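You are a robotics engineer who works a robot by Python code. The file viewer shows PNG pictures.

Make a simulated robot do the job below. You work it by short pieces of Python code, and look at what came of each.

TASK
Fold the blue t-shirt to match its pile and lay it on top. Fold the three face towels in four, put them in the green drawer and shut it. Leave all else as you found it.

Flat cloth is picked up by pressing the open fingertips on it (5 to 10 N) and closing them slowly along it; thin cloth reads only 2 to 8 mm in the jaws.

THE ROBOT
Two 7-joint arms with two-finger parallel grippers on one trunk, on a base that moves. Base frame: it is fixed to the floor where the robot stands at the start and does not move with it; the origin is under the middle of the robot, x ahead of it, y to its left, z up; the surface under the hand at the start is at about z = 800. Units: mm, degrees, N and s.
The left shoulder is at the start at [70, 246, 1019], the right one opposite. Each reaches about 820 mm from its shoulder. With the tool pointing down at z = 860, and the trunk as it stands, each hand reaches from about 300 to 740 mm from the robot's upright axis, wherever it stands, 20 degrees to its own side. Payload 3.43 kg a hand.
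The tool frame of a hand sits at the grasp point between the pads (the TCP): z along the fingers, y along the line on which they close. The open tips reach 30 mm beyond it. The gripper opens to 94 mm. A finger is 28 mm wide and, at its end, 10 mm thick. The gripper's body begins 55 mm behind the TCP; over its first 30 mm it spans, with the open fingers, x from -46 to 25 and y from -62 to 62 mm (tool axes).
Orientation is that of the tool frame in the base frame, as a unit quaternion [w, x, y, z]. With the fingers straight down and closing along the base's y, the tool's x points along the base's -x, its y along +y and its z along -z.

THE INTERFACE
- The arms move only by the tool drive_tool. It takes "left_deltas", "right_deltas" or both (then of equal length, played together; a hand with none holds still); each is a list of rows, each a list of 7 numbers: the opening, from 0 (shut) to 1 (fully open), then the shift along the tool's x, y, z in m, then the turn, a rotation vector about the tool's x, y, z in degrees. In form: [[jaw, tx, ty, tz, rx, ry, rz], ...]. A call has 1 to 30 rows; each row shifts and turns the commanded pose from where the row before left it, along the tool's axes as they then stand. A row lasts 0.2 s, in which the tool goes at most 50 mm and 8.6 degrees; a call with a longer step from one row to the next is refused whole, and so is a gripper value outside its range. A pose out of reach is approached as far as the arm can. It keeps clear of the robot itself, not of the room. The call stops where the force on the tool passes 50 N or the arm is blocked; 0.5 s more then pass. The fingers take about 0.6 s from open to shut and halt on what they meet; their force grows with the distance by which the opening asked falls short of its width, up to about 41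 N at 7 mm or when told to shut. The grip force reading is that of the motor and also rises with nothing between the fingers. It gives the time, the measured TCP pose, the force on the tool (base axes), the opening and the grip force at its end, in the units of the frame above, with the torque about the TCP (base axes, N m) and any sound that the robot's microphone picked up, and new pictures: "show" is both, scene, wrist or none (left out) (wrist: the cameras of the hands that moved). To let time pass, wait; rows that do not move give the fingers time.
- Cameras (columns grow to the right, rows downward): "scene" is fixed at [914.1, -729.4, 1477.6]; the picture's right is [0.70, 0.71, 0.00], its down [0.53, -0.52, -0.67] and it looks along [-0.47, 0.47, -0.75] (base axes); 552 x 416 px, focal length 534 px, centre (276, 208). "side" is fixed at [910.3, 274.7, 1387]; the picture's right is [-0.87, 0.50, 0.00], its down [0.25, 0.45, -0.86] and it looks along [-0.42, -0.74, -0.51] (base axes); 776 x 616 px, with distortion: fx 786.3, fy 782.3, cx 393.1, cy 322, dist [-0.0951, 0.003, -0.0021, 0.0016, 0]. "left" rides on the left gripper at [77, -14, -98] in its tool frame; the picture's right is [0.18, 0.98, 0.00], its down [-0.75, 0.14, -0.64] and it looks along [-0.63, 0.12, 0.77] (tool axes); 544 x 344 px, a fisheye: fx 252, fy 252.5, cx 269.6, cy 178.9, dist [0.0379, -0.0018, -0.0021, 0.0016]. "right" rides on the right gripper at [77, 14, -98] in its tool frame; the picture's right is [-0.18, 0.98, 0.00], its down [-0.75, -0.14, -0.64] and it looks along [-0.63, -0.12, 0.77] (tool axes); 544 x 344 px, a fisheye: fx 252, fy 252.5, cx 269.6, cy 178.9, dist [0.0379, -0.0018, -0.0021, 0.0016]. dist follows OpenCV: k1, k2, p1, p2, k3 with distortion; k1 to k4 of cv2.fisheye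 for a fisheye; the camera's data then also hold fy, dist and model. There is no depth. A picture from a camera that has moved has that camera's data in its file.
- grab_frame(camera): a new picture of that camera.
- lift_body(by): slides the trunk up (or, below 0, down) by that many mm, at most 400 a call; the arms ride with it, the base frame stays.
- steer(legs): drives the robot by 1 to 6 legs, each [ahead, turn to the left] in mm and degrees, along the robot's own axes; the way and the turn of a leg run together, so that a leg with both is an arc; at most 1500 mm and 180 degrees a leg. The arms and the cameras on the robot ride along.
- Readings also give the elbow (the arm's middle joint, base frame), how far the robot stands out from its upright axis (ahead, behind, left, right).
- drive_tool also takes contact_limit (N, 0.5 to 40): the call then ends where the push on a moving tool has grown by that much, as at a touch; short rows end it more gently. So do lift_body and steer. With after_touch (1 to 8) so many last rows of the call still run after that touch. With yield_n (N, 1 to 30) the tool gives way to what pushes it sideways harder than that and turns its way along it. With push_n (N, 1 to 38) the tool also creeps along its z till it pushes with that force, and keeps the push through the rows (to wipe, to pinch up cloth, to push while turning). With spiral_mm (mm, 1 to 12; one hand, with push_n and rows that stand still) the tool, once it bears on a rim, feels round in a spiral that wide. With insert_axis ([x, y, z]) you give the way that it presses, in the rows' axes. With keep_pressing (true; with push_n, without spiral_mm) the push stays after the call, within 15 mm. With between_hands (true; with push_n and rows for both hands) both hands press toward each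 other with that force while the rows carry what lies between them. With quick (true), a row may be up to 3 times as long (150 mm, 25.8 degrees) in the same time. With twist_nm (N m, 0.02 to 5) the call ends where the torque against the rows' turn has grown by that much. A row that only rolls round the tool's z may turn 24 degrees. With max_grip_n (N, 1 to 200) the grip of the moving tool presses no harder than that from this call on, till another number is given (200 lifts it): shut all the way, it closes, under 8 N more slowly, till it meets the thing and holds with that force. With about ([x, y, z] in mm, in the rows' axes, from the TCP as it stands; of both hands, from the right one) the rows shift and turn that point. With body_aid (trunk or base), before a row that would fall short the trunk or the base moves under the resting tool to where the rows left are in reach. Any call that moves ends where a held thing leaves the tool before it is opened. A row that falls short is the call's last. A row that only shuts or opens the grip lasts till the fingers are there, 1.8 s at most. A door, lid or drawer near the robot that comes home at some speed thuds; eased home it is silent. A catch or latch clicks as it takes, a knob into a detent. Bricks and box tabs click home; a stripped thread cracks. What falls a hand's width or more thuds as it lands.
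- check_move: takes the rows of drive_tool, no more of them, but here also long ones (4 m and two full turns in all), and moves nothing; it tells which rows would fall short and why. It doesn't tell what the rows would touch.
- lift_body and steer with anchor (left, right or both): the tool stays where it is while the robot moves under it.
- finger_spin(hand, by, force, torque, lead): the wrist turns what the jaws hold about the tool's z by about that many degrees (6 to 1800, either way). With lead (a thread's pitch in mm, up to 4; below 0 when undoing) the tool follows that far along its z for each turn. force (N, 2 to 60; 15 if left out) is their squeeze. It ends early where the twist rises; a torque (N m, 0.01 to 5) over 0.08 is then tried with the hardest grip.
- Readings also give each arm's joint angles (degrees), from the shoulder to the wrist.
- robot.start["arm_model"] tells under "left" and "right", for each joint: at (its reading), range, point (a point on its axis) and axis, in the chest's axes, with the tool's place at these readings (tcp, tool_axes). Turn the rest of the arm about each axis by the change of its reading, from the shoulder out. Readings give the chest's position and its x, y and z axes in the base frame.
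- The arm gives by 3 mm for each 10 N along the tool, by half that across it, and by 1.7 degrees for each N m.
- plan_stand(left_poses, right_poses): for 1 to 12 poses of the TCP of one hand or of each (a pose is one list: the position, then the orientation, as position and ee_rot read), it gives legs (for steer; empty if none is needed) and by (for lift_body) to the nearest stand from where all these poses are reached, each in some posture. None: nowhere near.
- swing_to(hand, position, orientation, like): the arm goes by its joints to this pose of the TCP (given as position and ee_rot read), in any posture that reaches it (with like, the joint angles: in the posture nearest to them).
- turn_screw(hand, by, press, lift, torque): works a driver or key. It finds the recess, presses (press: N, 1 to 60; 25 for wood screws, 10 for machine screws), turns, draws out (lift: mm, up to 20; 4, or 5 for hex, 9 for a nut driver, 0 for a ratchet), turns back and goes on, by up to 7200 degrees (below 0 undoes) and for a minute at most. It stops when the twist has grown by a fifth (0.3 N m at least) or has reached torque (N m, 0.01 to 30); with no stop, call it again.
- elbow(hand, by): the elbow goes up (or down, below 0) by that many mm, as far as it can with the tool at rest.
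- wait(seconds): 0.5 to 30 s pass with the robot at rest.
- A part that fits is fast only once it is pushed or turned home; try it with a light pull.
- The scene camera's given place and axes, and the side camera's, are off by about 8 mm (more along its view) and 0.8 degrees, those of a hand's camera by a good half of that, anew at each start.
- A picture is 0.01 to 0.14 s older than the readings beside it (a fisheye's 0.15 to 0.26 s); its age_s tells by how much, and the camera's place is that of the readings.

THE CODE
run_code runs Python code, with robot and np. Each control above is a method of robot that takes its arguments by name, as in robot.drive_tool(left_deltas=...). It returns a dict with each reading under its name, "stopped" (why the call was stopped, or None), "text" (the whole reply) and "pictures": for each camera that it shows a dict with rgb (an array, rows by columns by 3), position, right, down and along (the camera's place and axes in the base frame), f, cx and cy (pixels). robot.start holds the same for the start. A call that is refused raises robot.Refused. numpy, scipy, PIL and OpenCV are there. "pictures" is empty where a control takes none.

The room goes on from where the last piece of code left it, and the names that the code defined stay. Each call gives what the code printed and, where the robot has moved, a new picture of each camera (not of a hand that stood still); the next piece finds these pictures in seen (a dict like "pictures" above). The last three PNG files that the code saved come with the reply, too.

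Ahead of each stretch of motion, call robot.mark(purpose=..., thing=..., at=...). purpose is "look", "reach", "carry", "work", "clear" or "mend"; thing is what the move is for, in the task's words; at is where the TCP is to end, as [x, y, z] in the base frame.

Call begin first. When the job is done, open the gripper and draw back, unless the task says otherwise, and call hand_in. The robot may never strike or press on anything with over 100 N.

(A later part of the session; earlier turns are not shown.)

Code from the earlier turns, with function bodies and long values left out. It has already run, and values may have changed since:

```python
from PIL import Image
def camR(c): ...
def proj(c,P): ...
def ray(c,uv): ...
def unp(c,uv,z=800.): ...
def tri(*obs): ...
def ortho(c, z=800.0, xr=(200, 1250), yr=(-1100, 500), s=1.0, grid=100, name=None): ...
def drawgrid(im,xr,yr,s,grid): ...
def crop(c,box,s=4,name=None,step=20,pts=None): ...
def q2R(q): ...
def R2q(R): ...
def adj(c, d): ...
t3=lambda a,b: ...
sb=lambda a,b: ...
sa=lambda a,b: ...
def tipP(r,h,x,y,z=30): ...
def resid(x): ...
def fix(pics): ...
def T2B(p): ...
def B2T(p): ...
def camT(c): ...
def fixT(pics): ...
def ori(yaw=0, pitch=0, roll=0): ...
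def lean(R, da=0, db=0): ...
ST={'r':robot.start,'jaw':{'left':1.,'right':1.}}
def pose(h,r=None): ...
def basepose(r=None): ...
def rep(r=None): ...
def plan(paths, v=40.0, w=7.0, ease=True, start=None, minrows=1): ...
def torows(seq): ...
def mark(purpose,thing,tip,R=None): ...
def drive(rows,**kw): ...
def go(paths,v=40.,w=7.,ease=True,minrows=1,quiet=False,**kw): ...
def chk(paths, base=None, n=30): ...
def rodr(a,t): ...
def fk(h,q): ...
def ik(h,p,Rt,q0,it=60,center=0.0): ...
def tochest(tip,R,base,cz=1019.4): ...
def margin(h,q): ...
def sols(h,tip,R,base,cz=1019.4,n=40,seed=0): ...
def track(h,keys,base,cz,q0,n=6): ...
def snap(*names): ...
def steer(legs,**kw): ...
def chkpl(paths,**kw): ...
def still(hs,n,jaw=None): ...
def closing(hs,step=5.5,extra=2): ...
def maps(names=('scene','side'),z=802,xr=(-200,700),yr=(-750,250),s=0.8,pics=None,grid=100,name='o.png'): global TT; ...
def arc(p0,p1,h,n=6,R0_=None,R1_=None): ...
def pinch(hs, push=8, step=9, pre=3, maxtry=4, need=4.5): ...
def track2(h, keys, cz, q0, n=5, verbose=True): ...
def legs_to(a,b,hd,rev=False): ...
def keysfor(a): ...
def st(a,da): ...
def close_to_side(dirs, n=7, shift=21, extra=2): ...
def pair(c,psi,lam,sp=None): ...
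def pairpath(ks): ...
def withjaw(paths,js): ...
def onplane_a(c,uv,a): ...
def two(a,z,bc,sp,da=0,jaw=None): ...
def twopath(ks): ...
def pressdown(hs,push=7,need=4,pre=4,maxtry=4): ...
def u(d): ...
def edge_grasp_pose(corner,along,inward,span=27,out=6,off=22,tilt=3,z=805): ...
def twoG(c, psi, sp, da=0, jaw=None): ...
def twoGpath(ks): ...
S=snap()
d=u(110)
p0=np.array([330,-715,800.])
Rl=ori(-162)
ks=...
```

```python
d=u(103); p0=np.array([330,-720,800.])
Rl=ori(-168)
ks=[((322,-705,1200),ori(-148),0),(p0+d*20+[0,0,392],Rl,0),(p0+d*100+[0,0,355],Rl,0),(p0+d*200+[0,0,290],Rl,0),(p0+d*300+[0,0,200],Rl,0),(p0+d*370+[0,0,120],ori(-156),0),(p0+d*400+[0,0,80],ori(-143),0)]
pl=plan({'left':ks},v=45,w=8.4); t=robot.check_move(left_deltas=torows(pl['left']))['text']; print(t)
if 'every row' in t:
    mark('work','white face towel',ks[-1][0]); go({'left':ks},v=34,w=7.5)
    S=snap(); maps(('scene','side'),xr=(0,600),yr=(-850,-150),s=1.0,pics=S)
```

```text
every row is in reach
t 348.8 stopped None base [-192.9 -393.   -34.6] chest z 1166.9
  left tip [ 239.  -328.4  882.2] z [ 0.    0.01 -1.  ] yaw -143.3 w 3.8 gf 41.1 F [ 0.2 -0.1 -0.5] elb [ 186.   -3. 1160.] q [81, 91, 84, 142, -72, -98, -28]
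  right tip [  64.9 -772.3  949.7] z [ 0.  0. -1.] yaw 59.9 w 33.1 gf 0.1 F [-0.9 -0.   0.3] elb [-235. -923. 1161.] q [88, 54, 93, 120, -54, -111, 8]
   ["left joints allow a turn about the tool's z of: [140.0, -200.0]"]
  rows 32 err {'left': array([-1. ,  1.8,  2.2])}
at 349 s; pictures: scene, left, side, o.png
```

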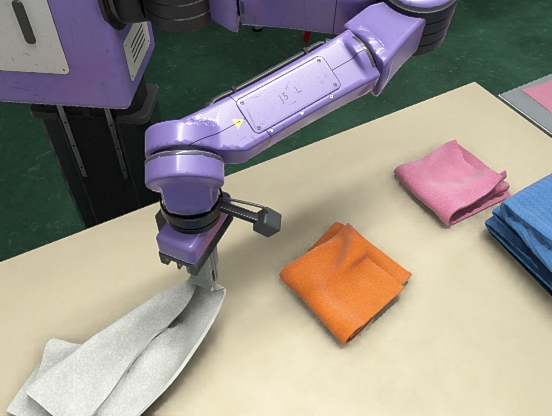

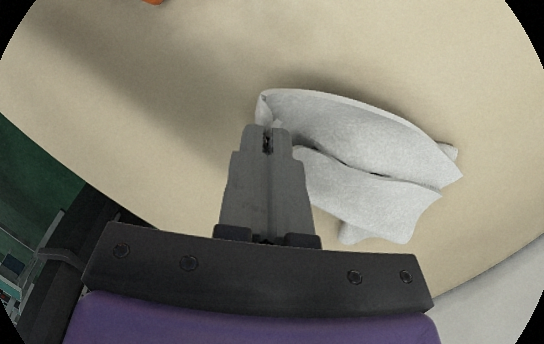

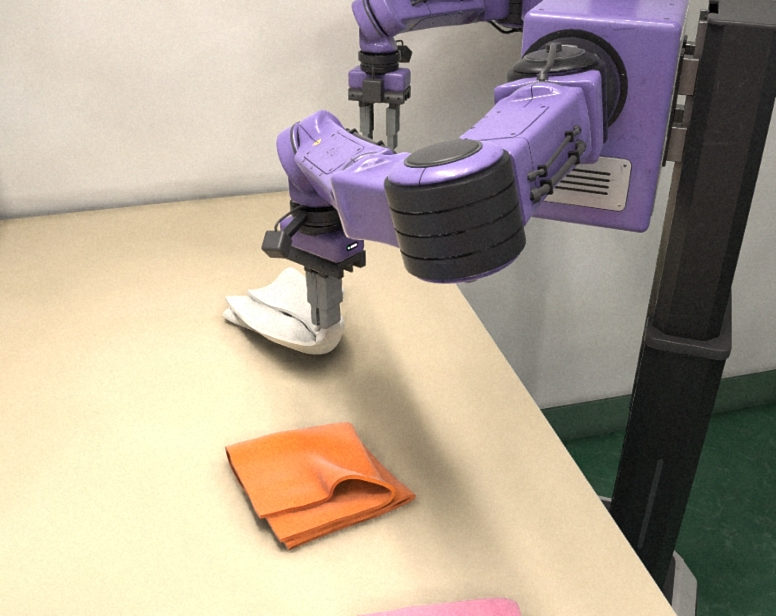

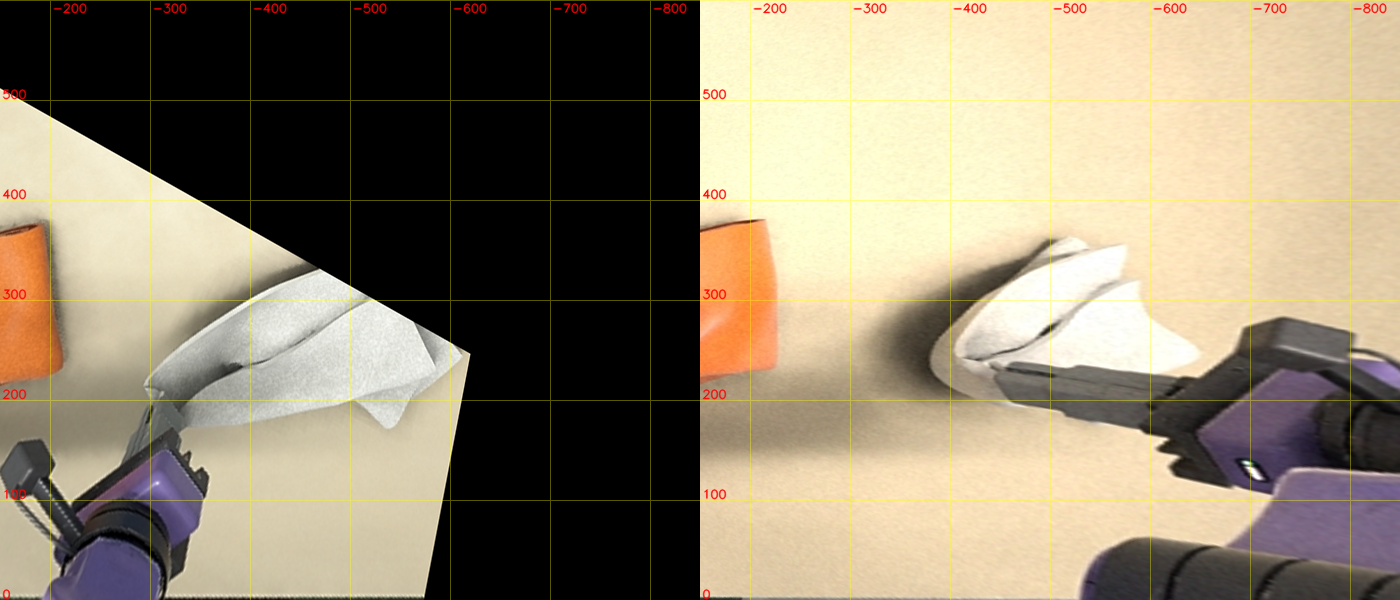

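```python
mark('reach','white face towel',(240,-575,950))
r=steer([[0,32]],anchor='left')
S=snap(); maps(('scene','side','left','right'),z=815,xr=(120,440),yr=(-700,-280),s=1.0,pics=S,grid=50)
Image.fromarray(np.vstack([S['left']['rgb'],S['right']['rgb']])).resize((1088,1376),Image.LANCZOS).save('hands.png')
```

```text
t 354.3 stopped None base [-197.  -395.    -2.2] chest z 1167.6
  left tip [ 239.6 -327.1  882.1] z [-0.    0.01 -1.  ] yaw -143.0 w 3.8 gf 41.0 F [ 0.4  0.  -0.8] elb [ 138.   -9. 1126.] q [80, 37, 89, 112, -66, -105, -32]
  right tip [ 227.1 -576.2  949.8] z [-0.  0. -1.] yaw 92.4 w 33.1 gf 0.1 F [-0.7 -0.3  0.1] elb [  54. -864. 1165.] q [89, 54, 92, 120, -54, -111, 8]
at 354 s; pictures: scene, right, side, o.png, hands.png
```

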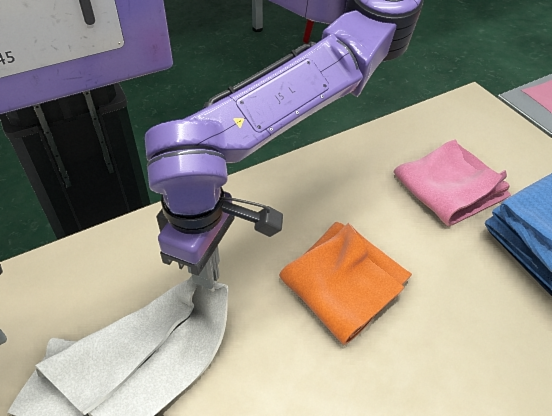

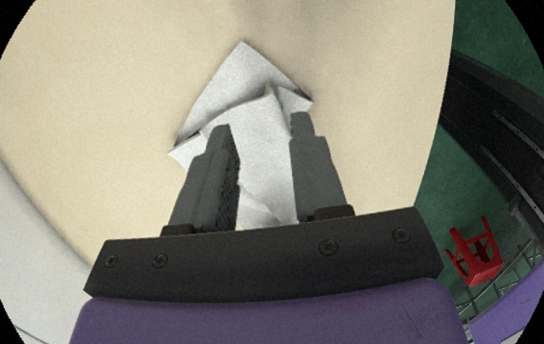

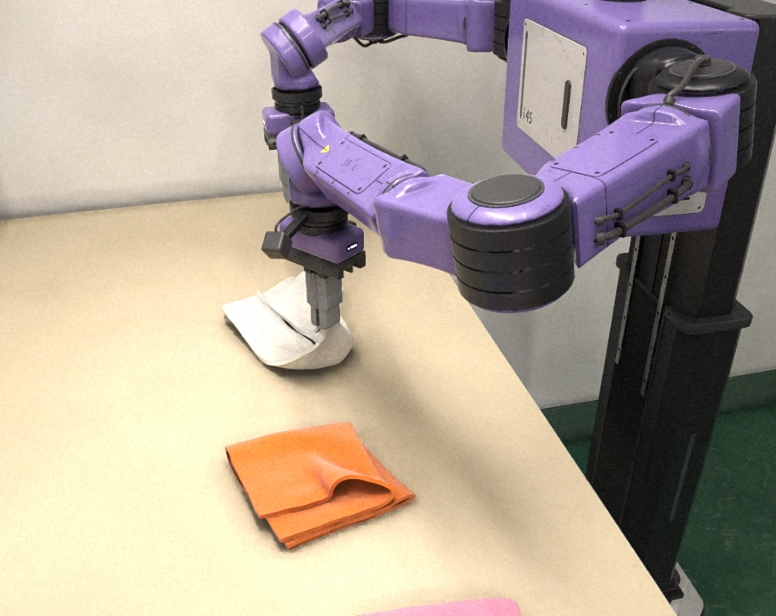

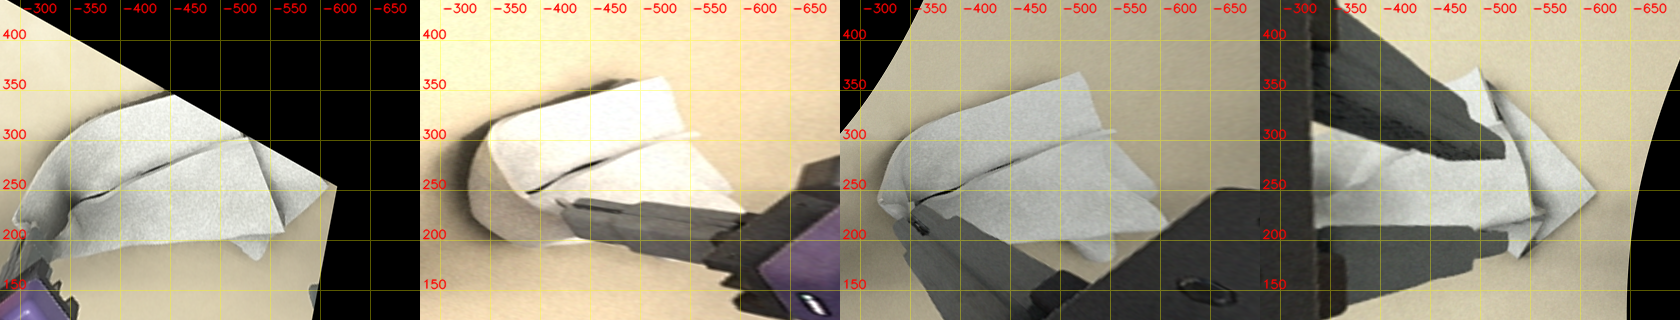

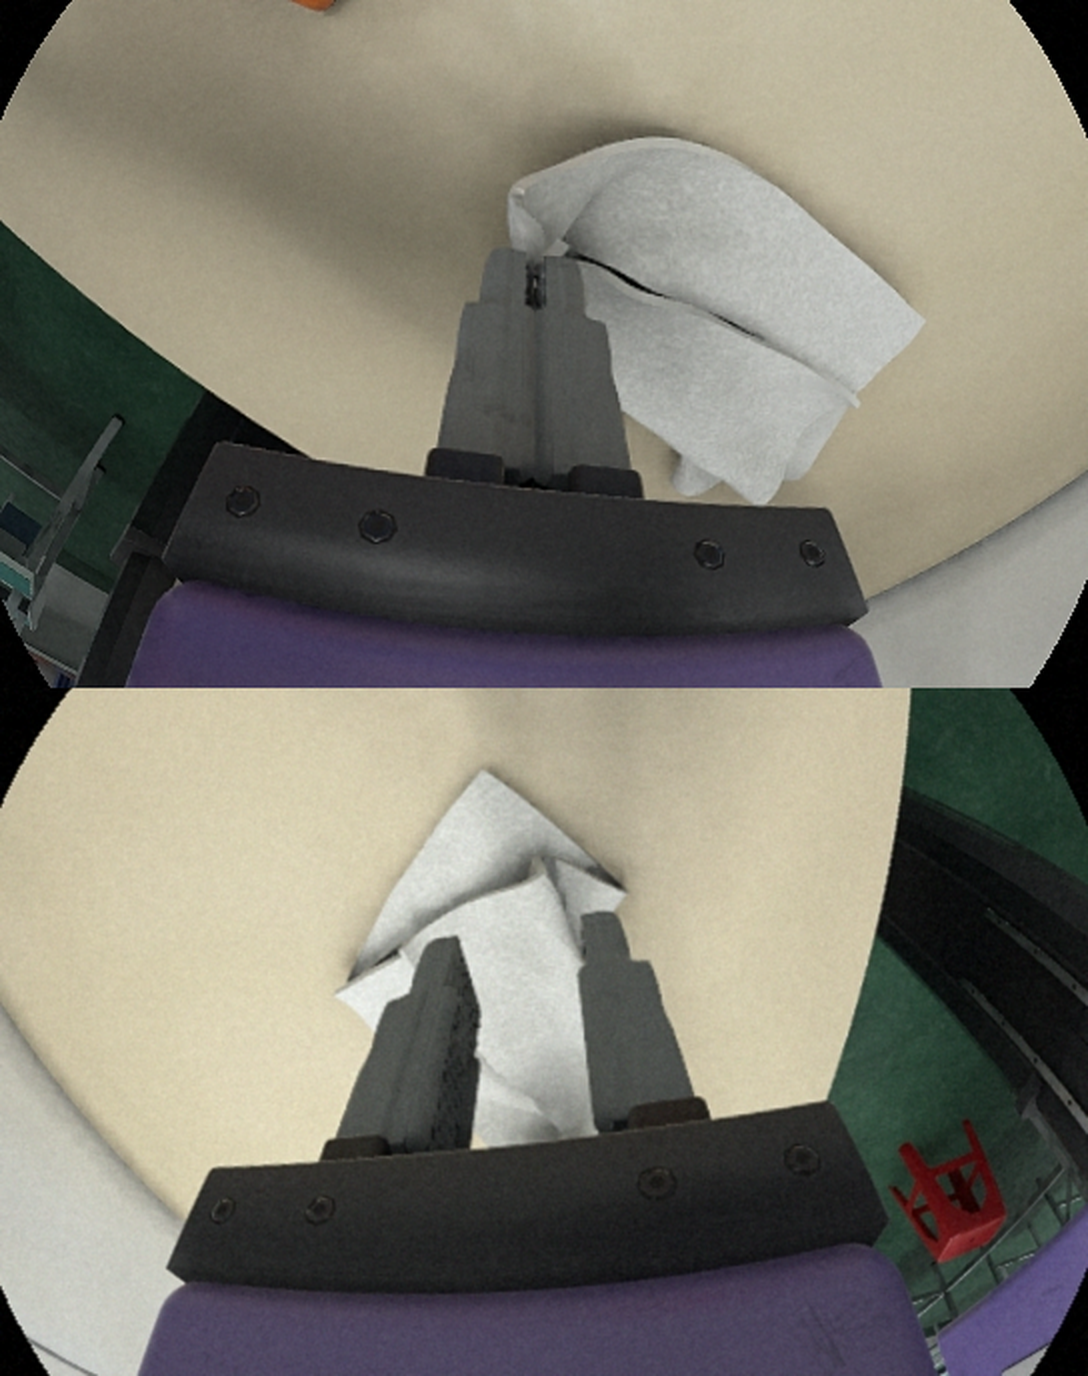

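```python
S=snap()
a=crop(S['left'],(350,130,480,260),5); b=crop(S['side'],(215,260,345,390),5); c=crop(S['right'],(160,30,290,160),5); d_=crop(S['scene'],(30,286,160,416),5)
Image.fromarray(np.vstack([np.hstack([a,b]),np.hstack([c,d_])])).save('c1.png')
```

```text
at 354 s; pictures: c1.png
```

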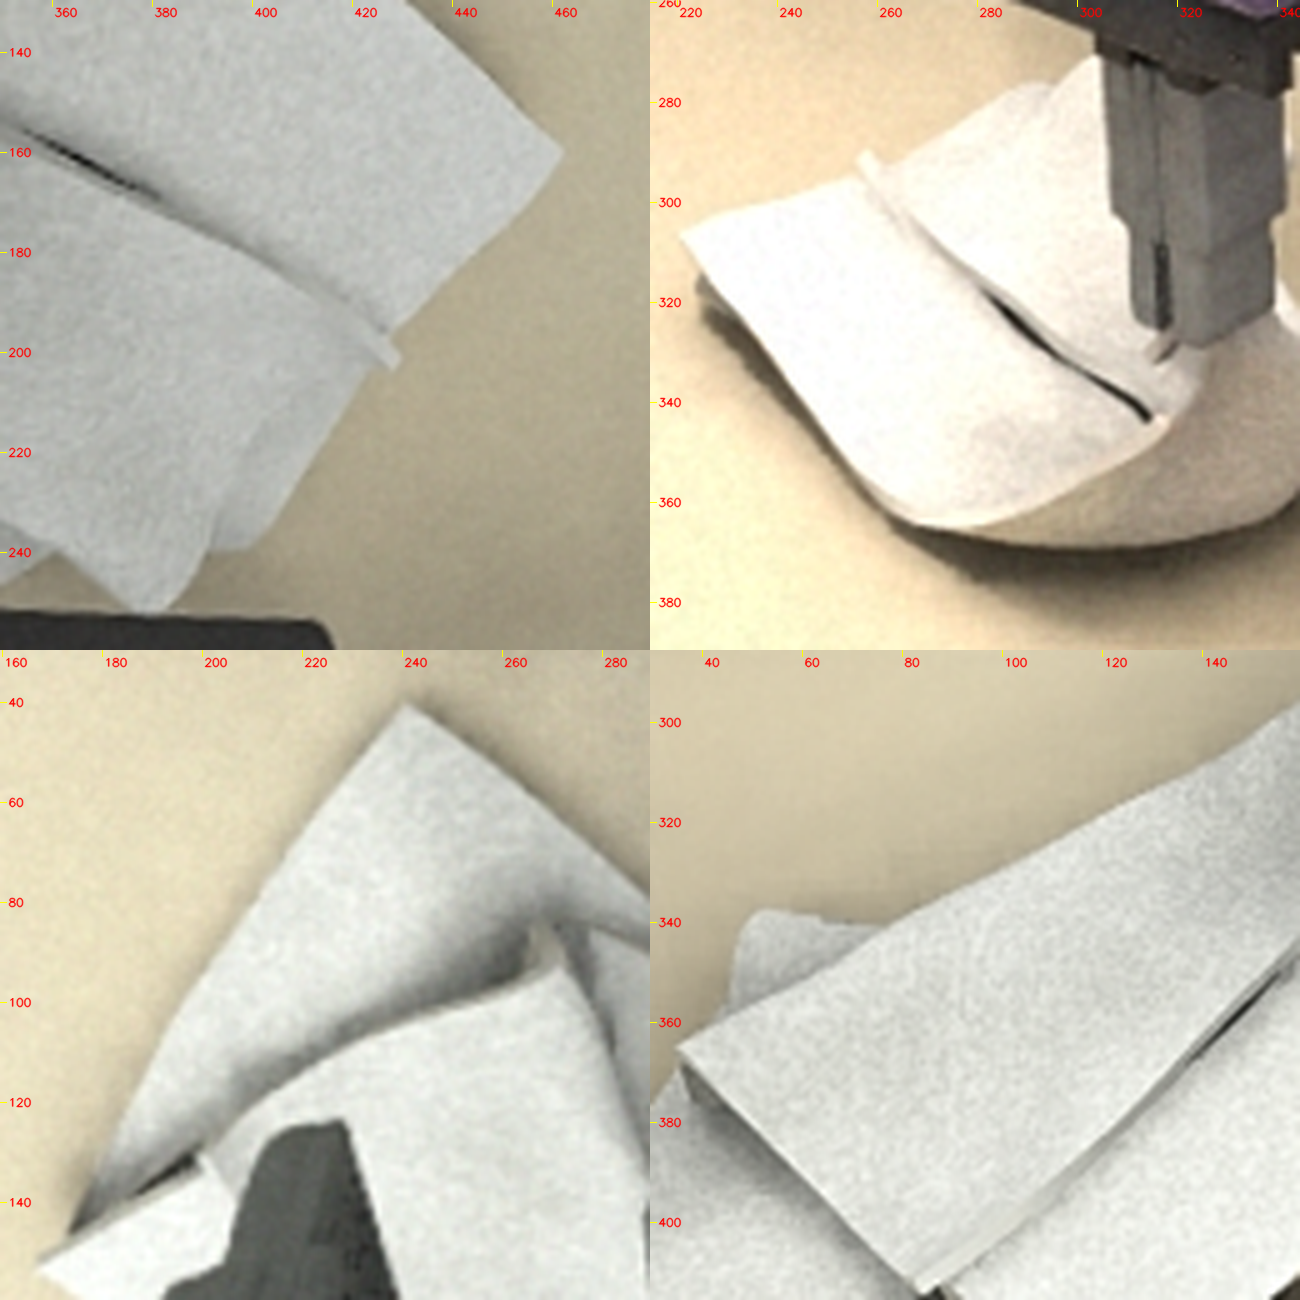

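```python
F1,e=tri((S['left'],(429,202)),(S['side'],(257,290)),(S['right'],(200,131)),(S['scene'],(85,413)));print(F1,e)
print(tri((S['left'],(429,202)),(S['right'],(200,131))))
print('F2',tri((S['left'],(462,160)),(S['side'],(221,306)),(S['right'],(167,152))))
print('fold',tri((S['left'],(380,251)),(S['scene'],(36,365)),(S['right'],(269,92))))
for z in (825,835,845):
    print(z,[unp(S['scene'],p,z).round()[:2] for p in [(85,413),(100,400),(120,381),(140,361)]],[unp(S['left'],p,z).round()[:2] for p in [(428,202),(415,191),(400,181),(380,171),(360,159)]])
```

```text
[ 309.4 -527.2  832.1] [1.6 1.2 2.9 3. ]
(array([ 309.6, -529.8,  832.3]), array([1.3, 1.3]))
F2 (array([ 364.1, -505.4,  825.4]), array([0.2, 1.1, 1.3]))
fold (array([ 225.3, -562.1,  838.6]), array([0.9, 2.9, 3.2]))
825 [array([ 307., -525.]), array([ 300., -504.]), array([ 289., -475.]), array([ 275., -444.])] [array([ 308., -539.]), array([ 300., -507.]), array([ 291., -479.]), array([ 280., -451.]), array([ 271., -424.])]
835 [array([ 312., -524.]), array([ 305., -504.]), array([ 294., -475.]), array([ 281., -444.])] [array([ 307., -524.]), array([ 300., -494.]), array([ 292., -468.]), array([ 280., -441.]), array([ 272., -416.])]
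845 [array([ 317., -523.]), array([ 310., -503.]), array([ 299., -475.]), array([ 286., -444.])] [array([ 306., -510.]), array([ 300., -481.]), array([ 292., -457.]), array([ 281., -432.]), array([ 273., -408.])]
at 354 s; pictures: none, as the robot has not moved
```

```python
tip,R,jw=edge_grasp_pose((308,-528),109,199,span=27,out=8,off=22,tilt=2,z=820)
mark('reach','white face towel',tip,R)
go({'right':[(tip+[-6,-5,62],R,jw),(tip,R,jw)]},v=36)
pressdown(['right'],push=6)
S=snap('right','left'); Image.fromarray(np.vstack([crop(S['right'],(150,20,390,190),4),crop(S['left'],(290,90,530,260),4)])).save('c1.png')
```

```text
t 356.3 stopped None base [-197.  -395.    -2.2] chest z 1168.6
  left tip [ 239.7 -327.2  882.1] z [ 0.  0. -1.] yaw -143.0 w 3.6 gf 41.0 F [ 0.3 -0.2 -0.7] elb [ 138.   -9. 1127.] q [80, 37, 89, 112, -66, -105, -32]
  right tip [ 291.8 -510.7  819.9] z [-0.03 -0.02 -1.  ] yaw 109.0 w 33.1 gf 0.0 F [-0.8 -0.8  1.2] elb [ 111. -781. 1093.] q [73, 32, 90, 94, -72, -101, -17]
   ["right joints allow a turn about the tool's z of: [250.0, -160.0]"]
  rows 7 err {'right': array([-0. , -0.4, -0.1])}
  press {'right': 0.7} {'right': array([ 292. , -510.7,  817.1])}
  press {'right': 2.7} {'right': array([ 292. , -510.7,  815.1])}
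  press {'right': 4.8} {'right': array([ 291.9, -510.4,  814.2])}
at 360 s; pictures: scene, right, side, c1.png
```

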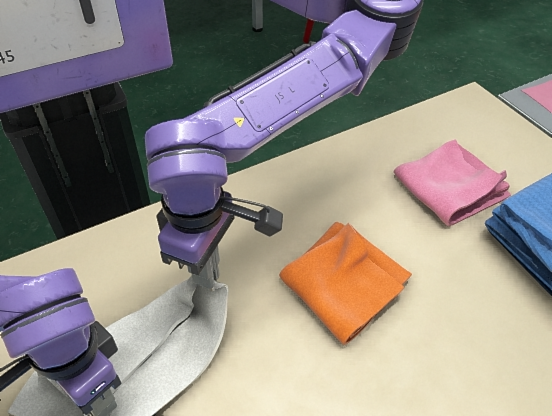

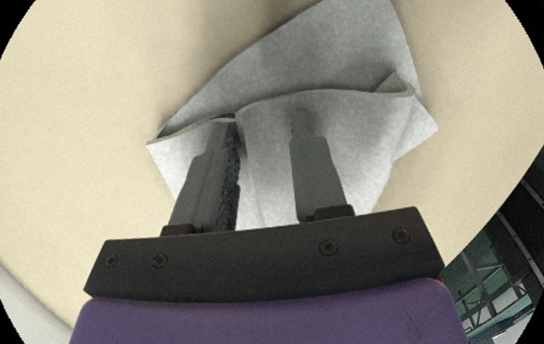

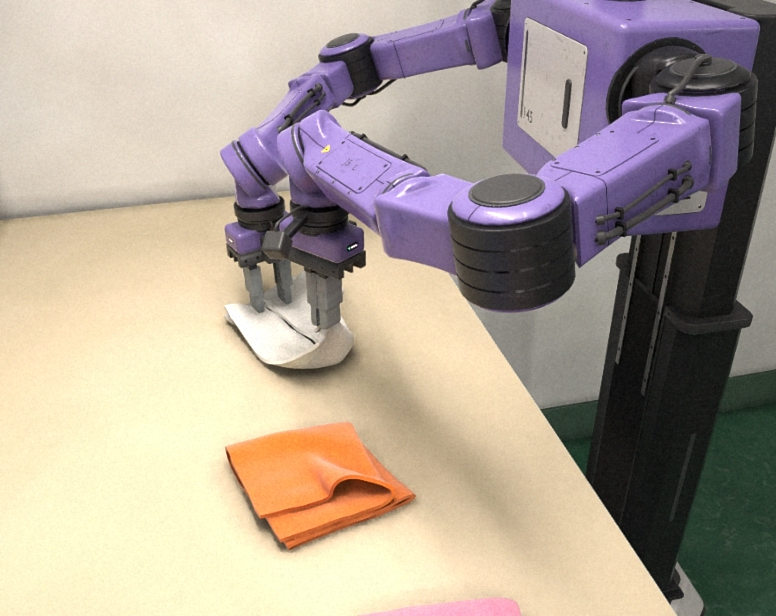

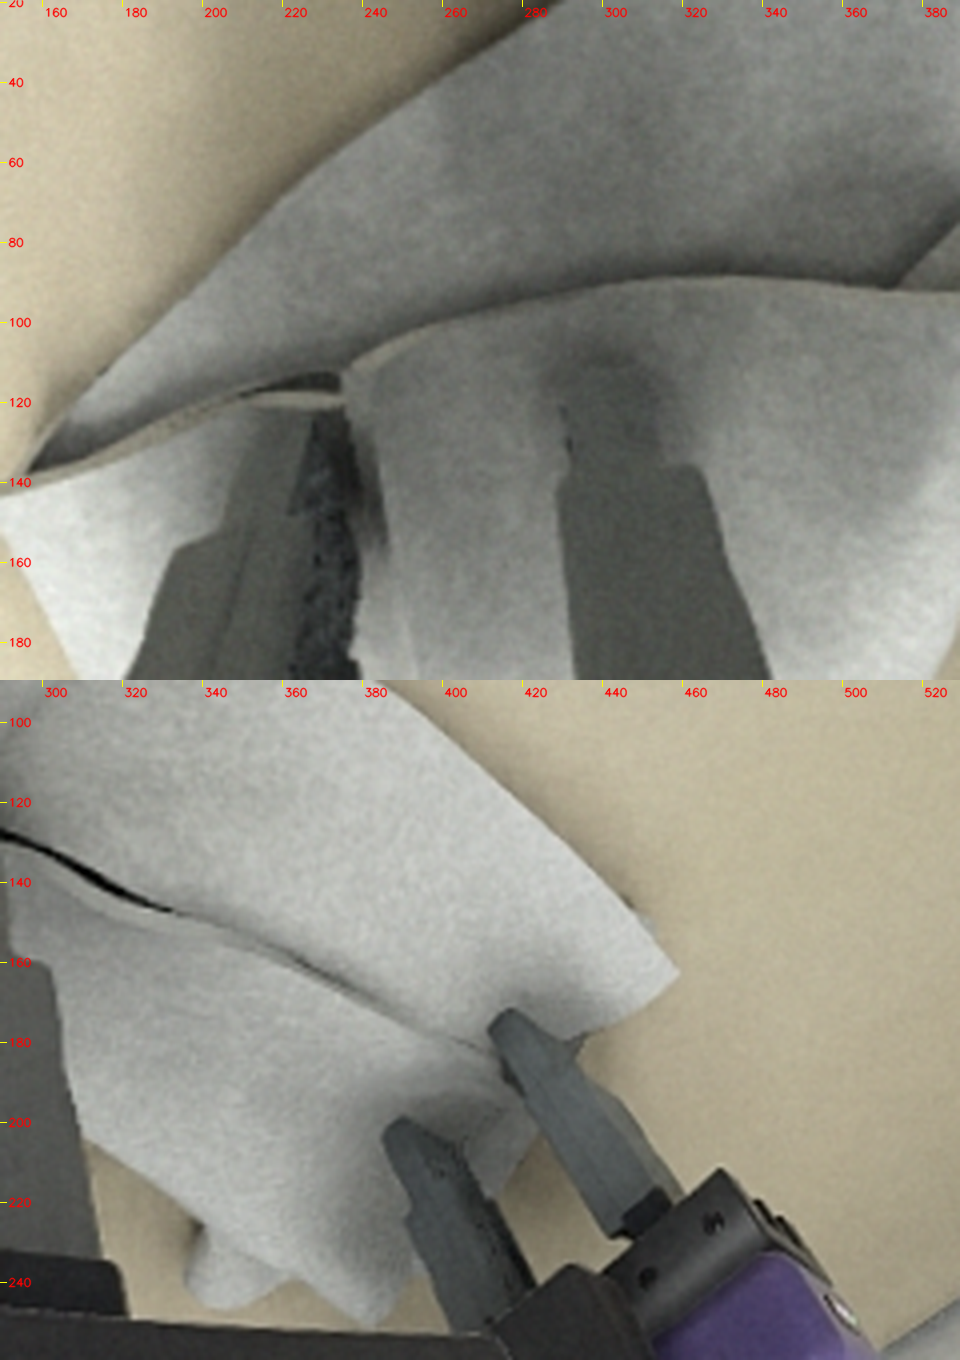

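```python
mark('work','white face towel',pose('right')[0]+u(19)*15)
r=drive(close_to_side({'right':u(19)},n=5,shift=15,extra=1),push_n=5); rep()
S=snap('right','left'); Image.fromarray(np.vstack([crop(S['right'],(150,20,390,190),4),crop(S['left'],(290,90,530,260),4)])).save('c1.png')
```

```text
t 362.1 stopped None base [-197.  -395.    -2.2] chest z 1168.6
  left tip [ 239.4 -327.2  882.4] z [ 0.    0.01 -1.  ] yaw -143.0 w 3.8 gf 41.1 F [ 0.4  0.1 -0.5] elb [ 138.   -9. 1127.] q [80, 37, 89, 112, -66, -105, -32]
  right tip [ 305.7 -505.4  809.1] z [-0.03 -0.01 -1.  ] yaw 109.0 w 2.6 gf 38.8 F [-1.7 -1.1  4.4] elb [ 116. -769. 1089.] q [73, 30, 90, 89, -73, -99, -20]
   ['left_mean force: [0.44, 0.01, -0.5]', 'right_mean force: [-1.88, -0.61, 4.02]', "right joints allow a turn about the tool's z of: [250.0, -150.0]"]
at 362 s; pictures: scene, right, side, c1.png
```

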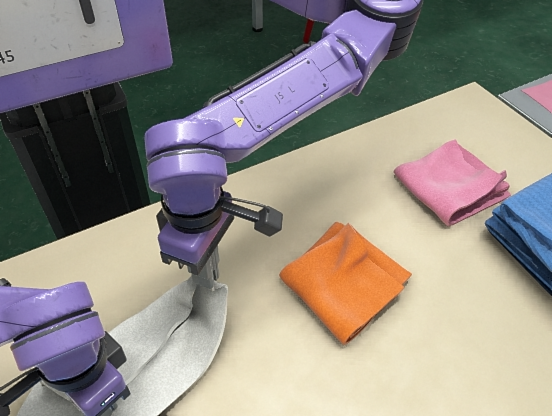

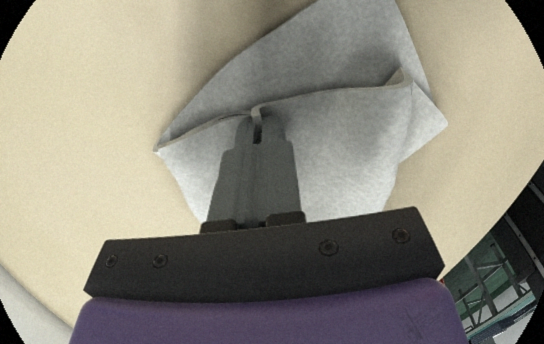

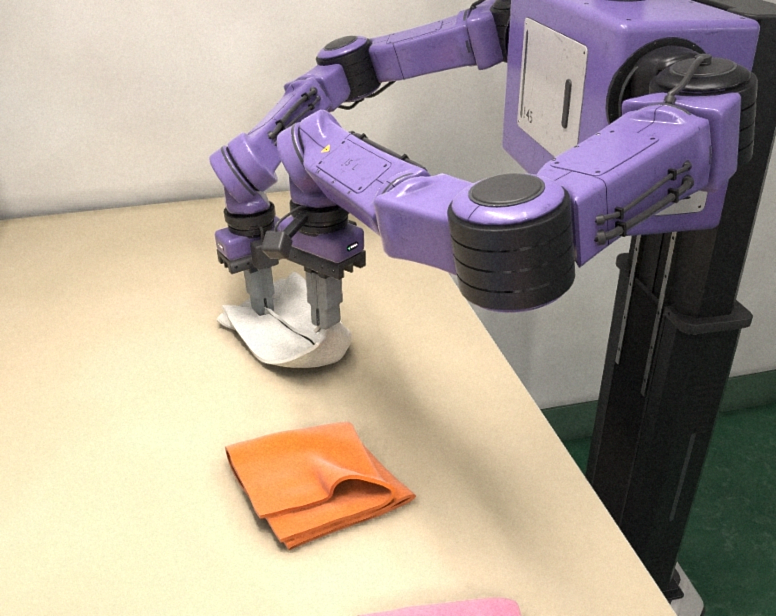

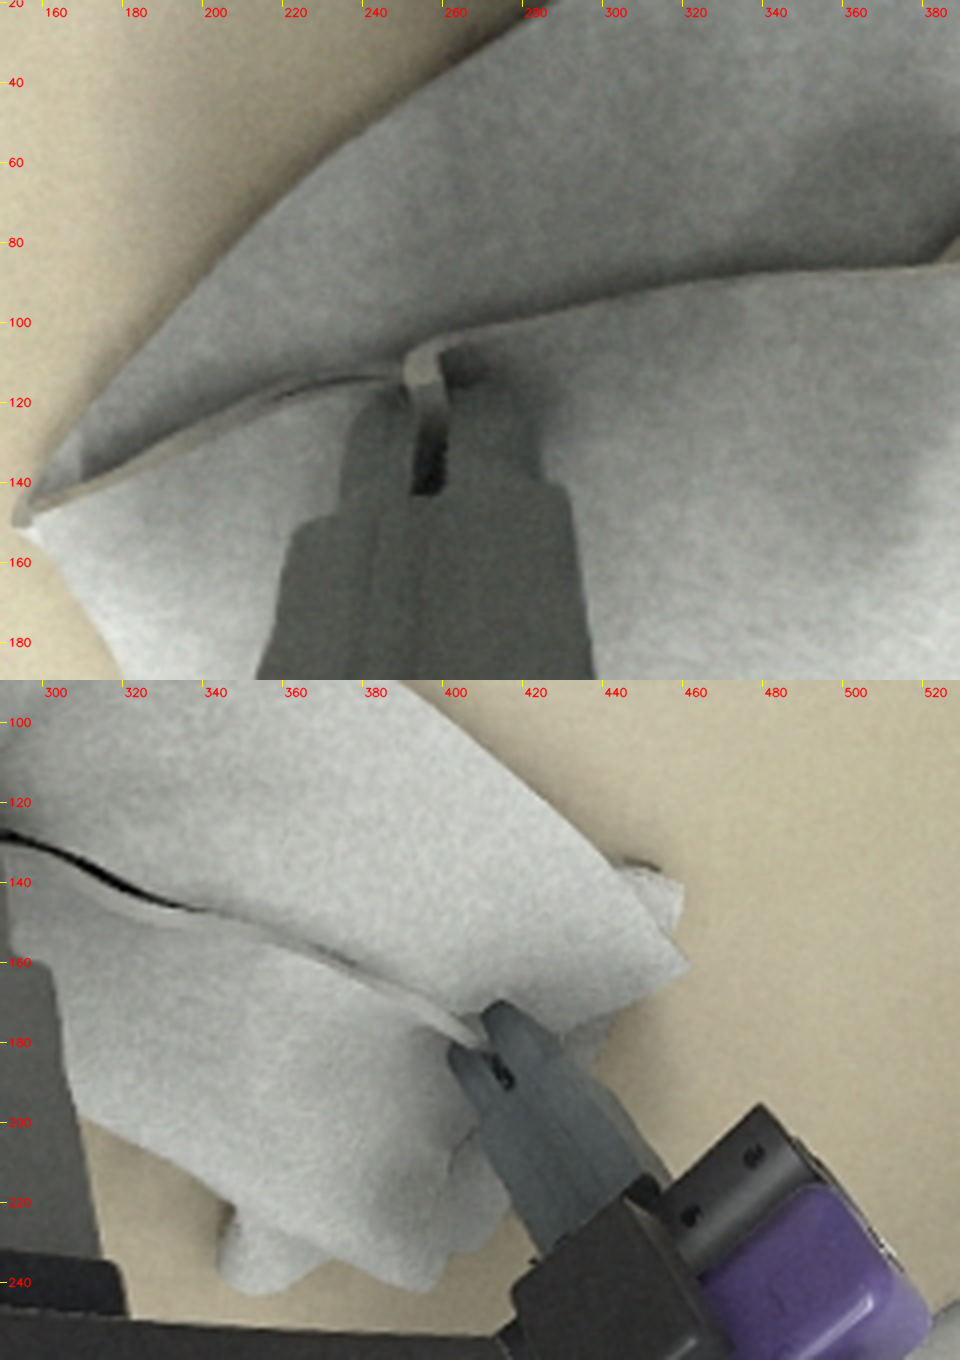

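```python
bc=-430
G3=twoG((392,bc,1135),0,243,10)
P={'left':[((255,-323,925),ori(-120),0),((325,-312,1035),lean(ori(-97),5),0),G3['left'][:2]+(0,)],
   'right':[((318,-516,890),ori(104),0),((348,-543,1032),lean(ori(94),5),0),G3['right'][:2]+(0,)]}
pl=plan(P,v=45,w=8); t=robot.check_move(left_deltas=torows(pl['left']),right_deltas=torows(pl['right']))['text']; print(t)
if 'every row' in t:
    mark('work','white face towel',G3['right'][0]); go(P,v=30,w=6)
    S=snap(); Image.fromarray(np.vstack([S['left']['rgb'],S['right']['rgb']])).resize((816,1032),Image.LANCZOS).save('hands.png')
```

```text
every row is in reach
t 365.8 stopped None base [-197.  -395.    -2.2] chest z 1167.9
  left tip [ 391.9 -308.9 1134. ] z [ 0.17  0.   -0.99] yaw -89.9 w 3.1 gf 40.7 F [-0.3 -0.7 -0.9] elb [ 145.  -60. 1268.] q [111, 26, 90, 77, -40, -120, 5]
  right tip [ 391.9 -551.4 1133.4] z [ 0.18 -0.   -0.98] yaw 90.0 w 2.6 gf 38.7 F [-1.   0.7 -0.7] elb [ 116. -767. 1251.] q [108, 29, 94, 76, -42, -123, -2]
   ["left joints allow a turn about the tool's z of: [200.0, -220.0]", "right joints allow a turn about the tool's z of: [230.0, -190.0]"]
  rows 15 err {'left': array([-0.1, -0.4, -1. ]), 'right': array([-0.1,  0.1, -1.6])}
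at 366 s; pictures: scene, right, left, side, hands.png
```

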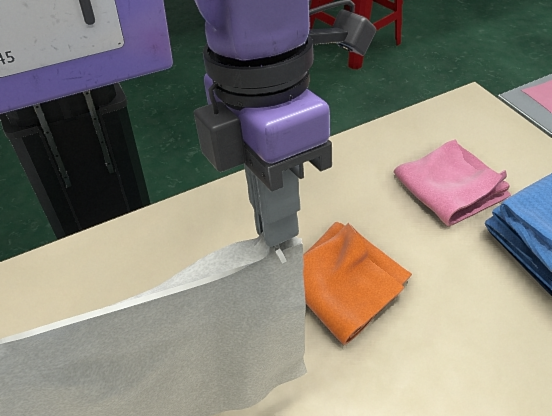

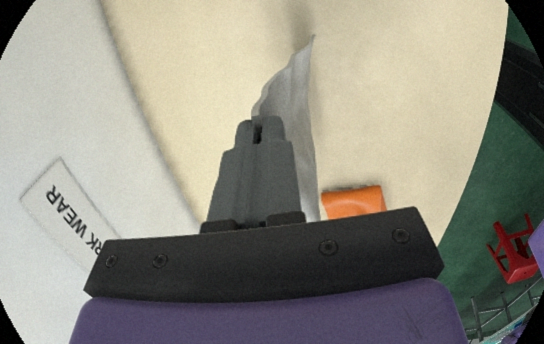

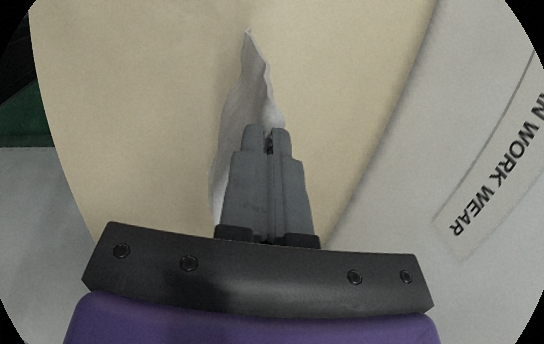

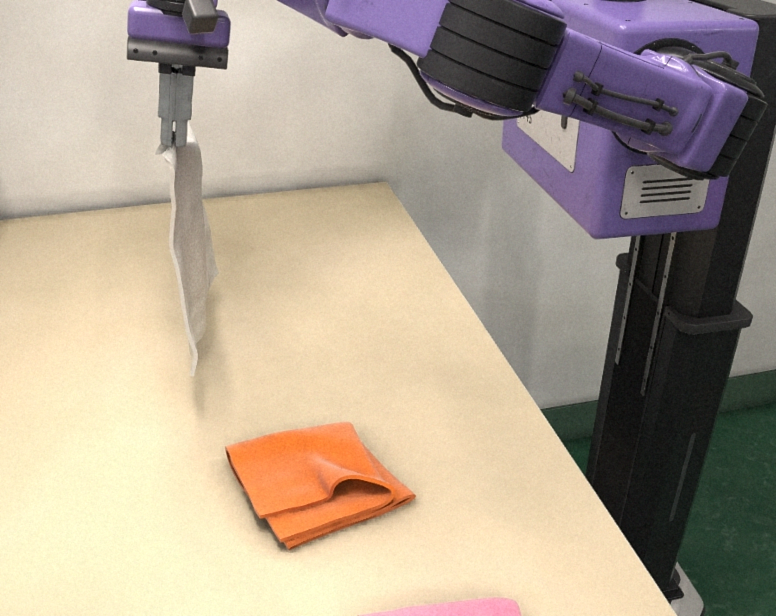

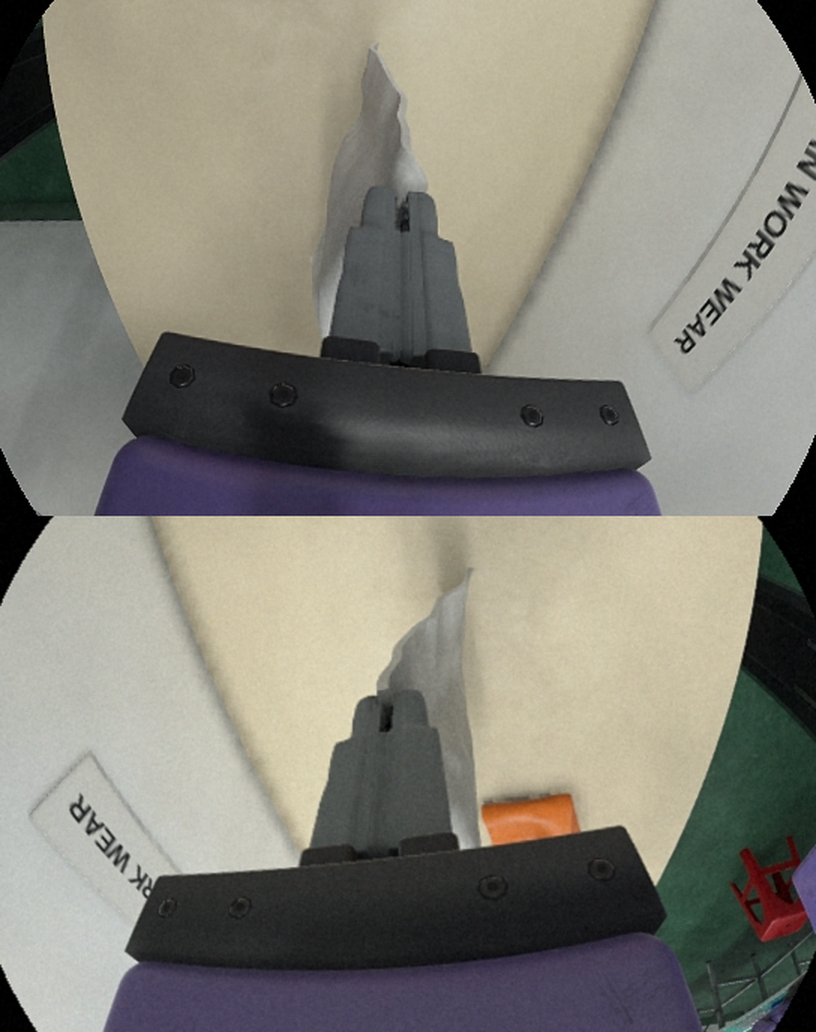

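```python
S=snap()
crop(S['scene'],(100,190,340,416),4.5,'c1.png'); crop(S['side'],(130,110,250,390),4,'c2.png')
print(tri((S['side'],(194,376)),(S['left'],(250,29)),(S['scene'],(306,373))))
print(tri((S['side'],(217,278)),(S['right'],(314,36))))
```

```text
(array([ 407.4, -277. ,  863. ]), array([2.5, 1.7, 0.8]))
(array([ 365.8, -561.8,  842.1]), array([2.2, 2.2]))
at 369 s; pictures: c1.png, c2.png
```

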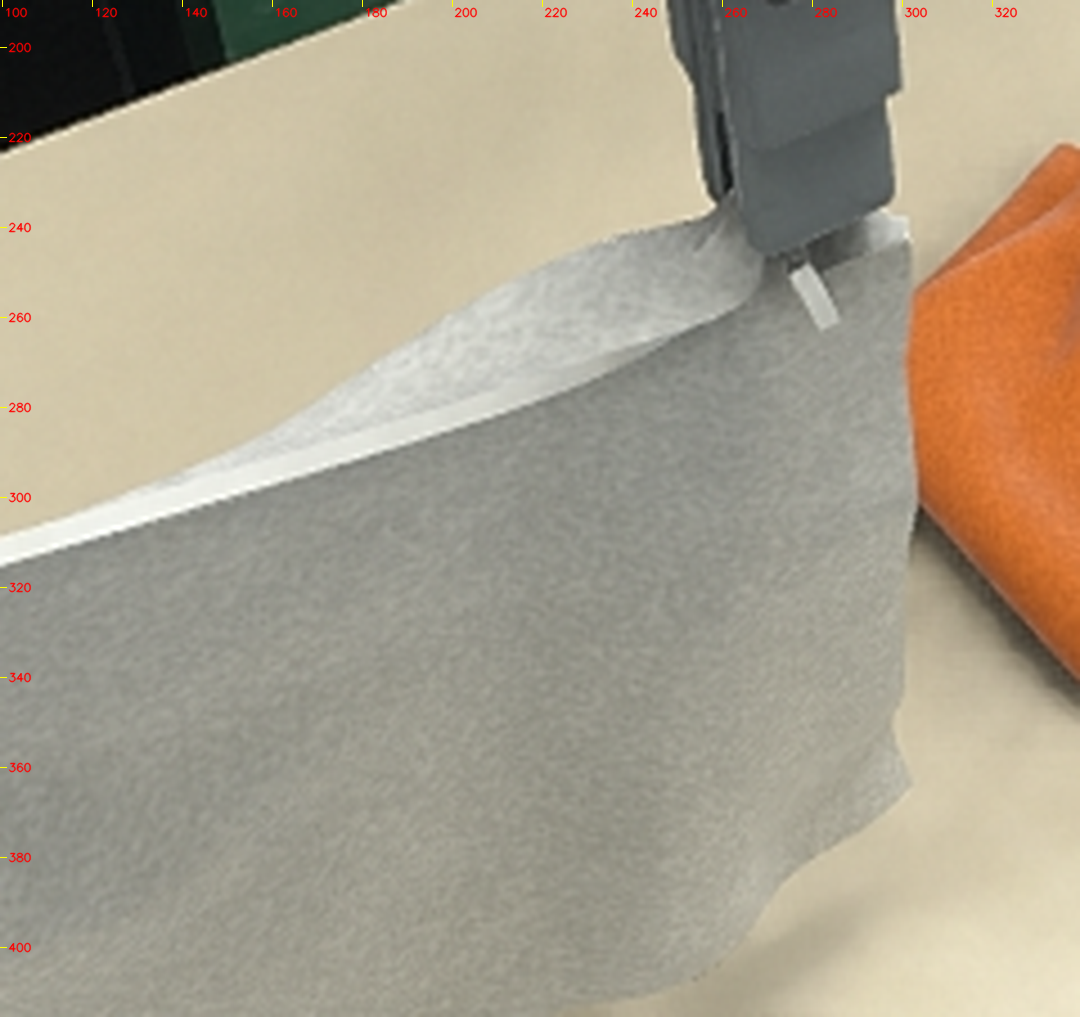

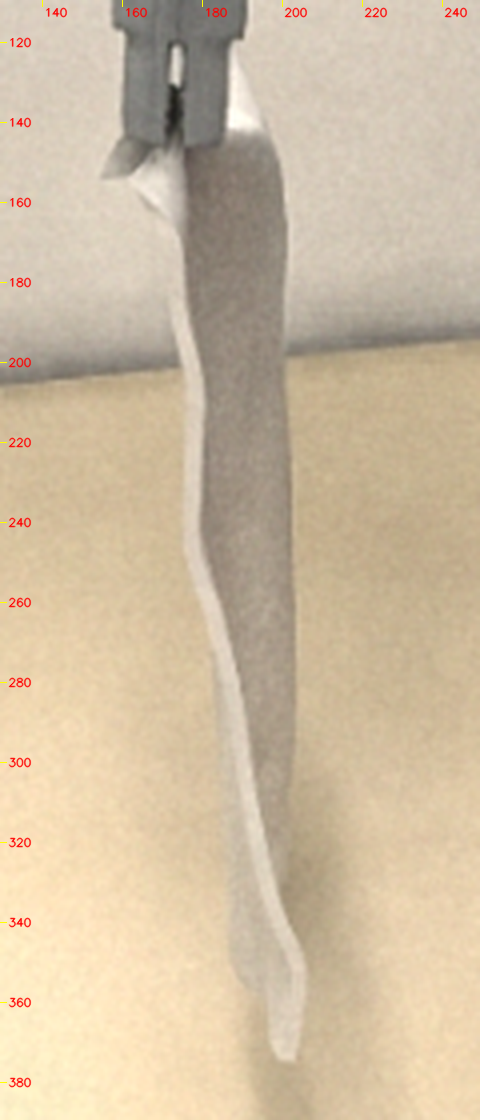

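```python
def pairpath(ks,offs,bc,sp,psi=0):
    P={'left':[],'right':[]}
    for (a,z,da,*j),(oa,oz) in zip(ks,offs):
        g=twoG((a,bc,z),psi,sp,da,j[0] if j else 0)
        P['left'].append(g['left']); P['right'].append((g['right'][0]+[oa,0,oz],)+g['right'][1:])
    return P
P=pairpath([(394,1080,10),(369,1057,10),(290,1010,8),(200,935,4),(138,874,0)],[(3,15),(0,15),(-6,12),(-9,10),(-11,9)],bc,243)
pl=plan(P,v=45,w=8); t=robot.check_move(left_deltas=torows(pl['left']),right_deltas=torows(pl['right']))['text']; print(t)
if 'every row' in t:
    mark('work','white face towel',P['right'][-1][0]); go(P,v=26,w=6)
    S=snap(); maps(('scene','side','left','right'),z=804,xr=(80,460),yr=(-640,-220),s=1.0,pics=S,grid=50)
```

```text
every row is in reach
t 372.9 stopped None base [-197.  -395.    -2.2] chest z 1168.3
  left tip [ 138.9 -309.1  874.6] z [ 0.01 -0.   -1.  ] yaw -90.0 w 3.1 gf 41.2 F [-0.  -0.3  0.1] elb [ 121.   22. 1158.] q [89, 44, 76, 133, -72, -95, 31]
  right tip [ 126.5 -551.2  884.4] z [ 0. -0. -1.] yaw 90.1 w 2.6 gf 38.5 F [-0.4 -0.4  0.1] elb [  41. -873. 1145.] q [84, 56, 82, 138, -70, -101, 22]
   ["left joints allow a turn about the tool's z of: [210.0, -150.0]", "right joints allow a turn about the tool's z of: [150.0, -200.0]"]
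  rows 17 err {'left': array([ 0.9, -0.6,  0.6]), 'right': array([-0.5,  0.3,  1.4])}
at 373 s; pictures: scene, right, left, side, o.png
```

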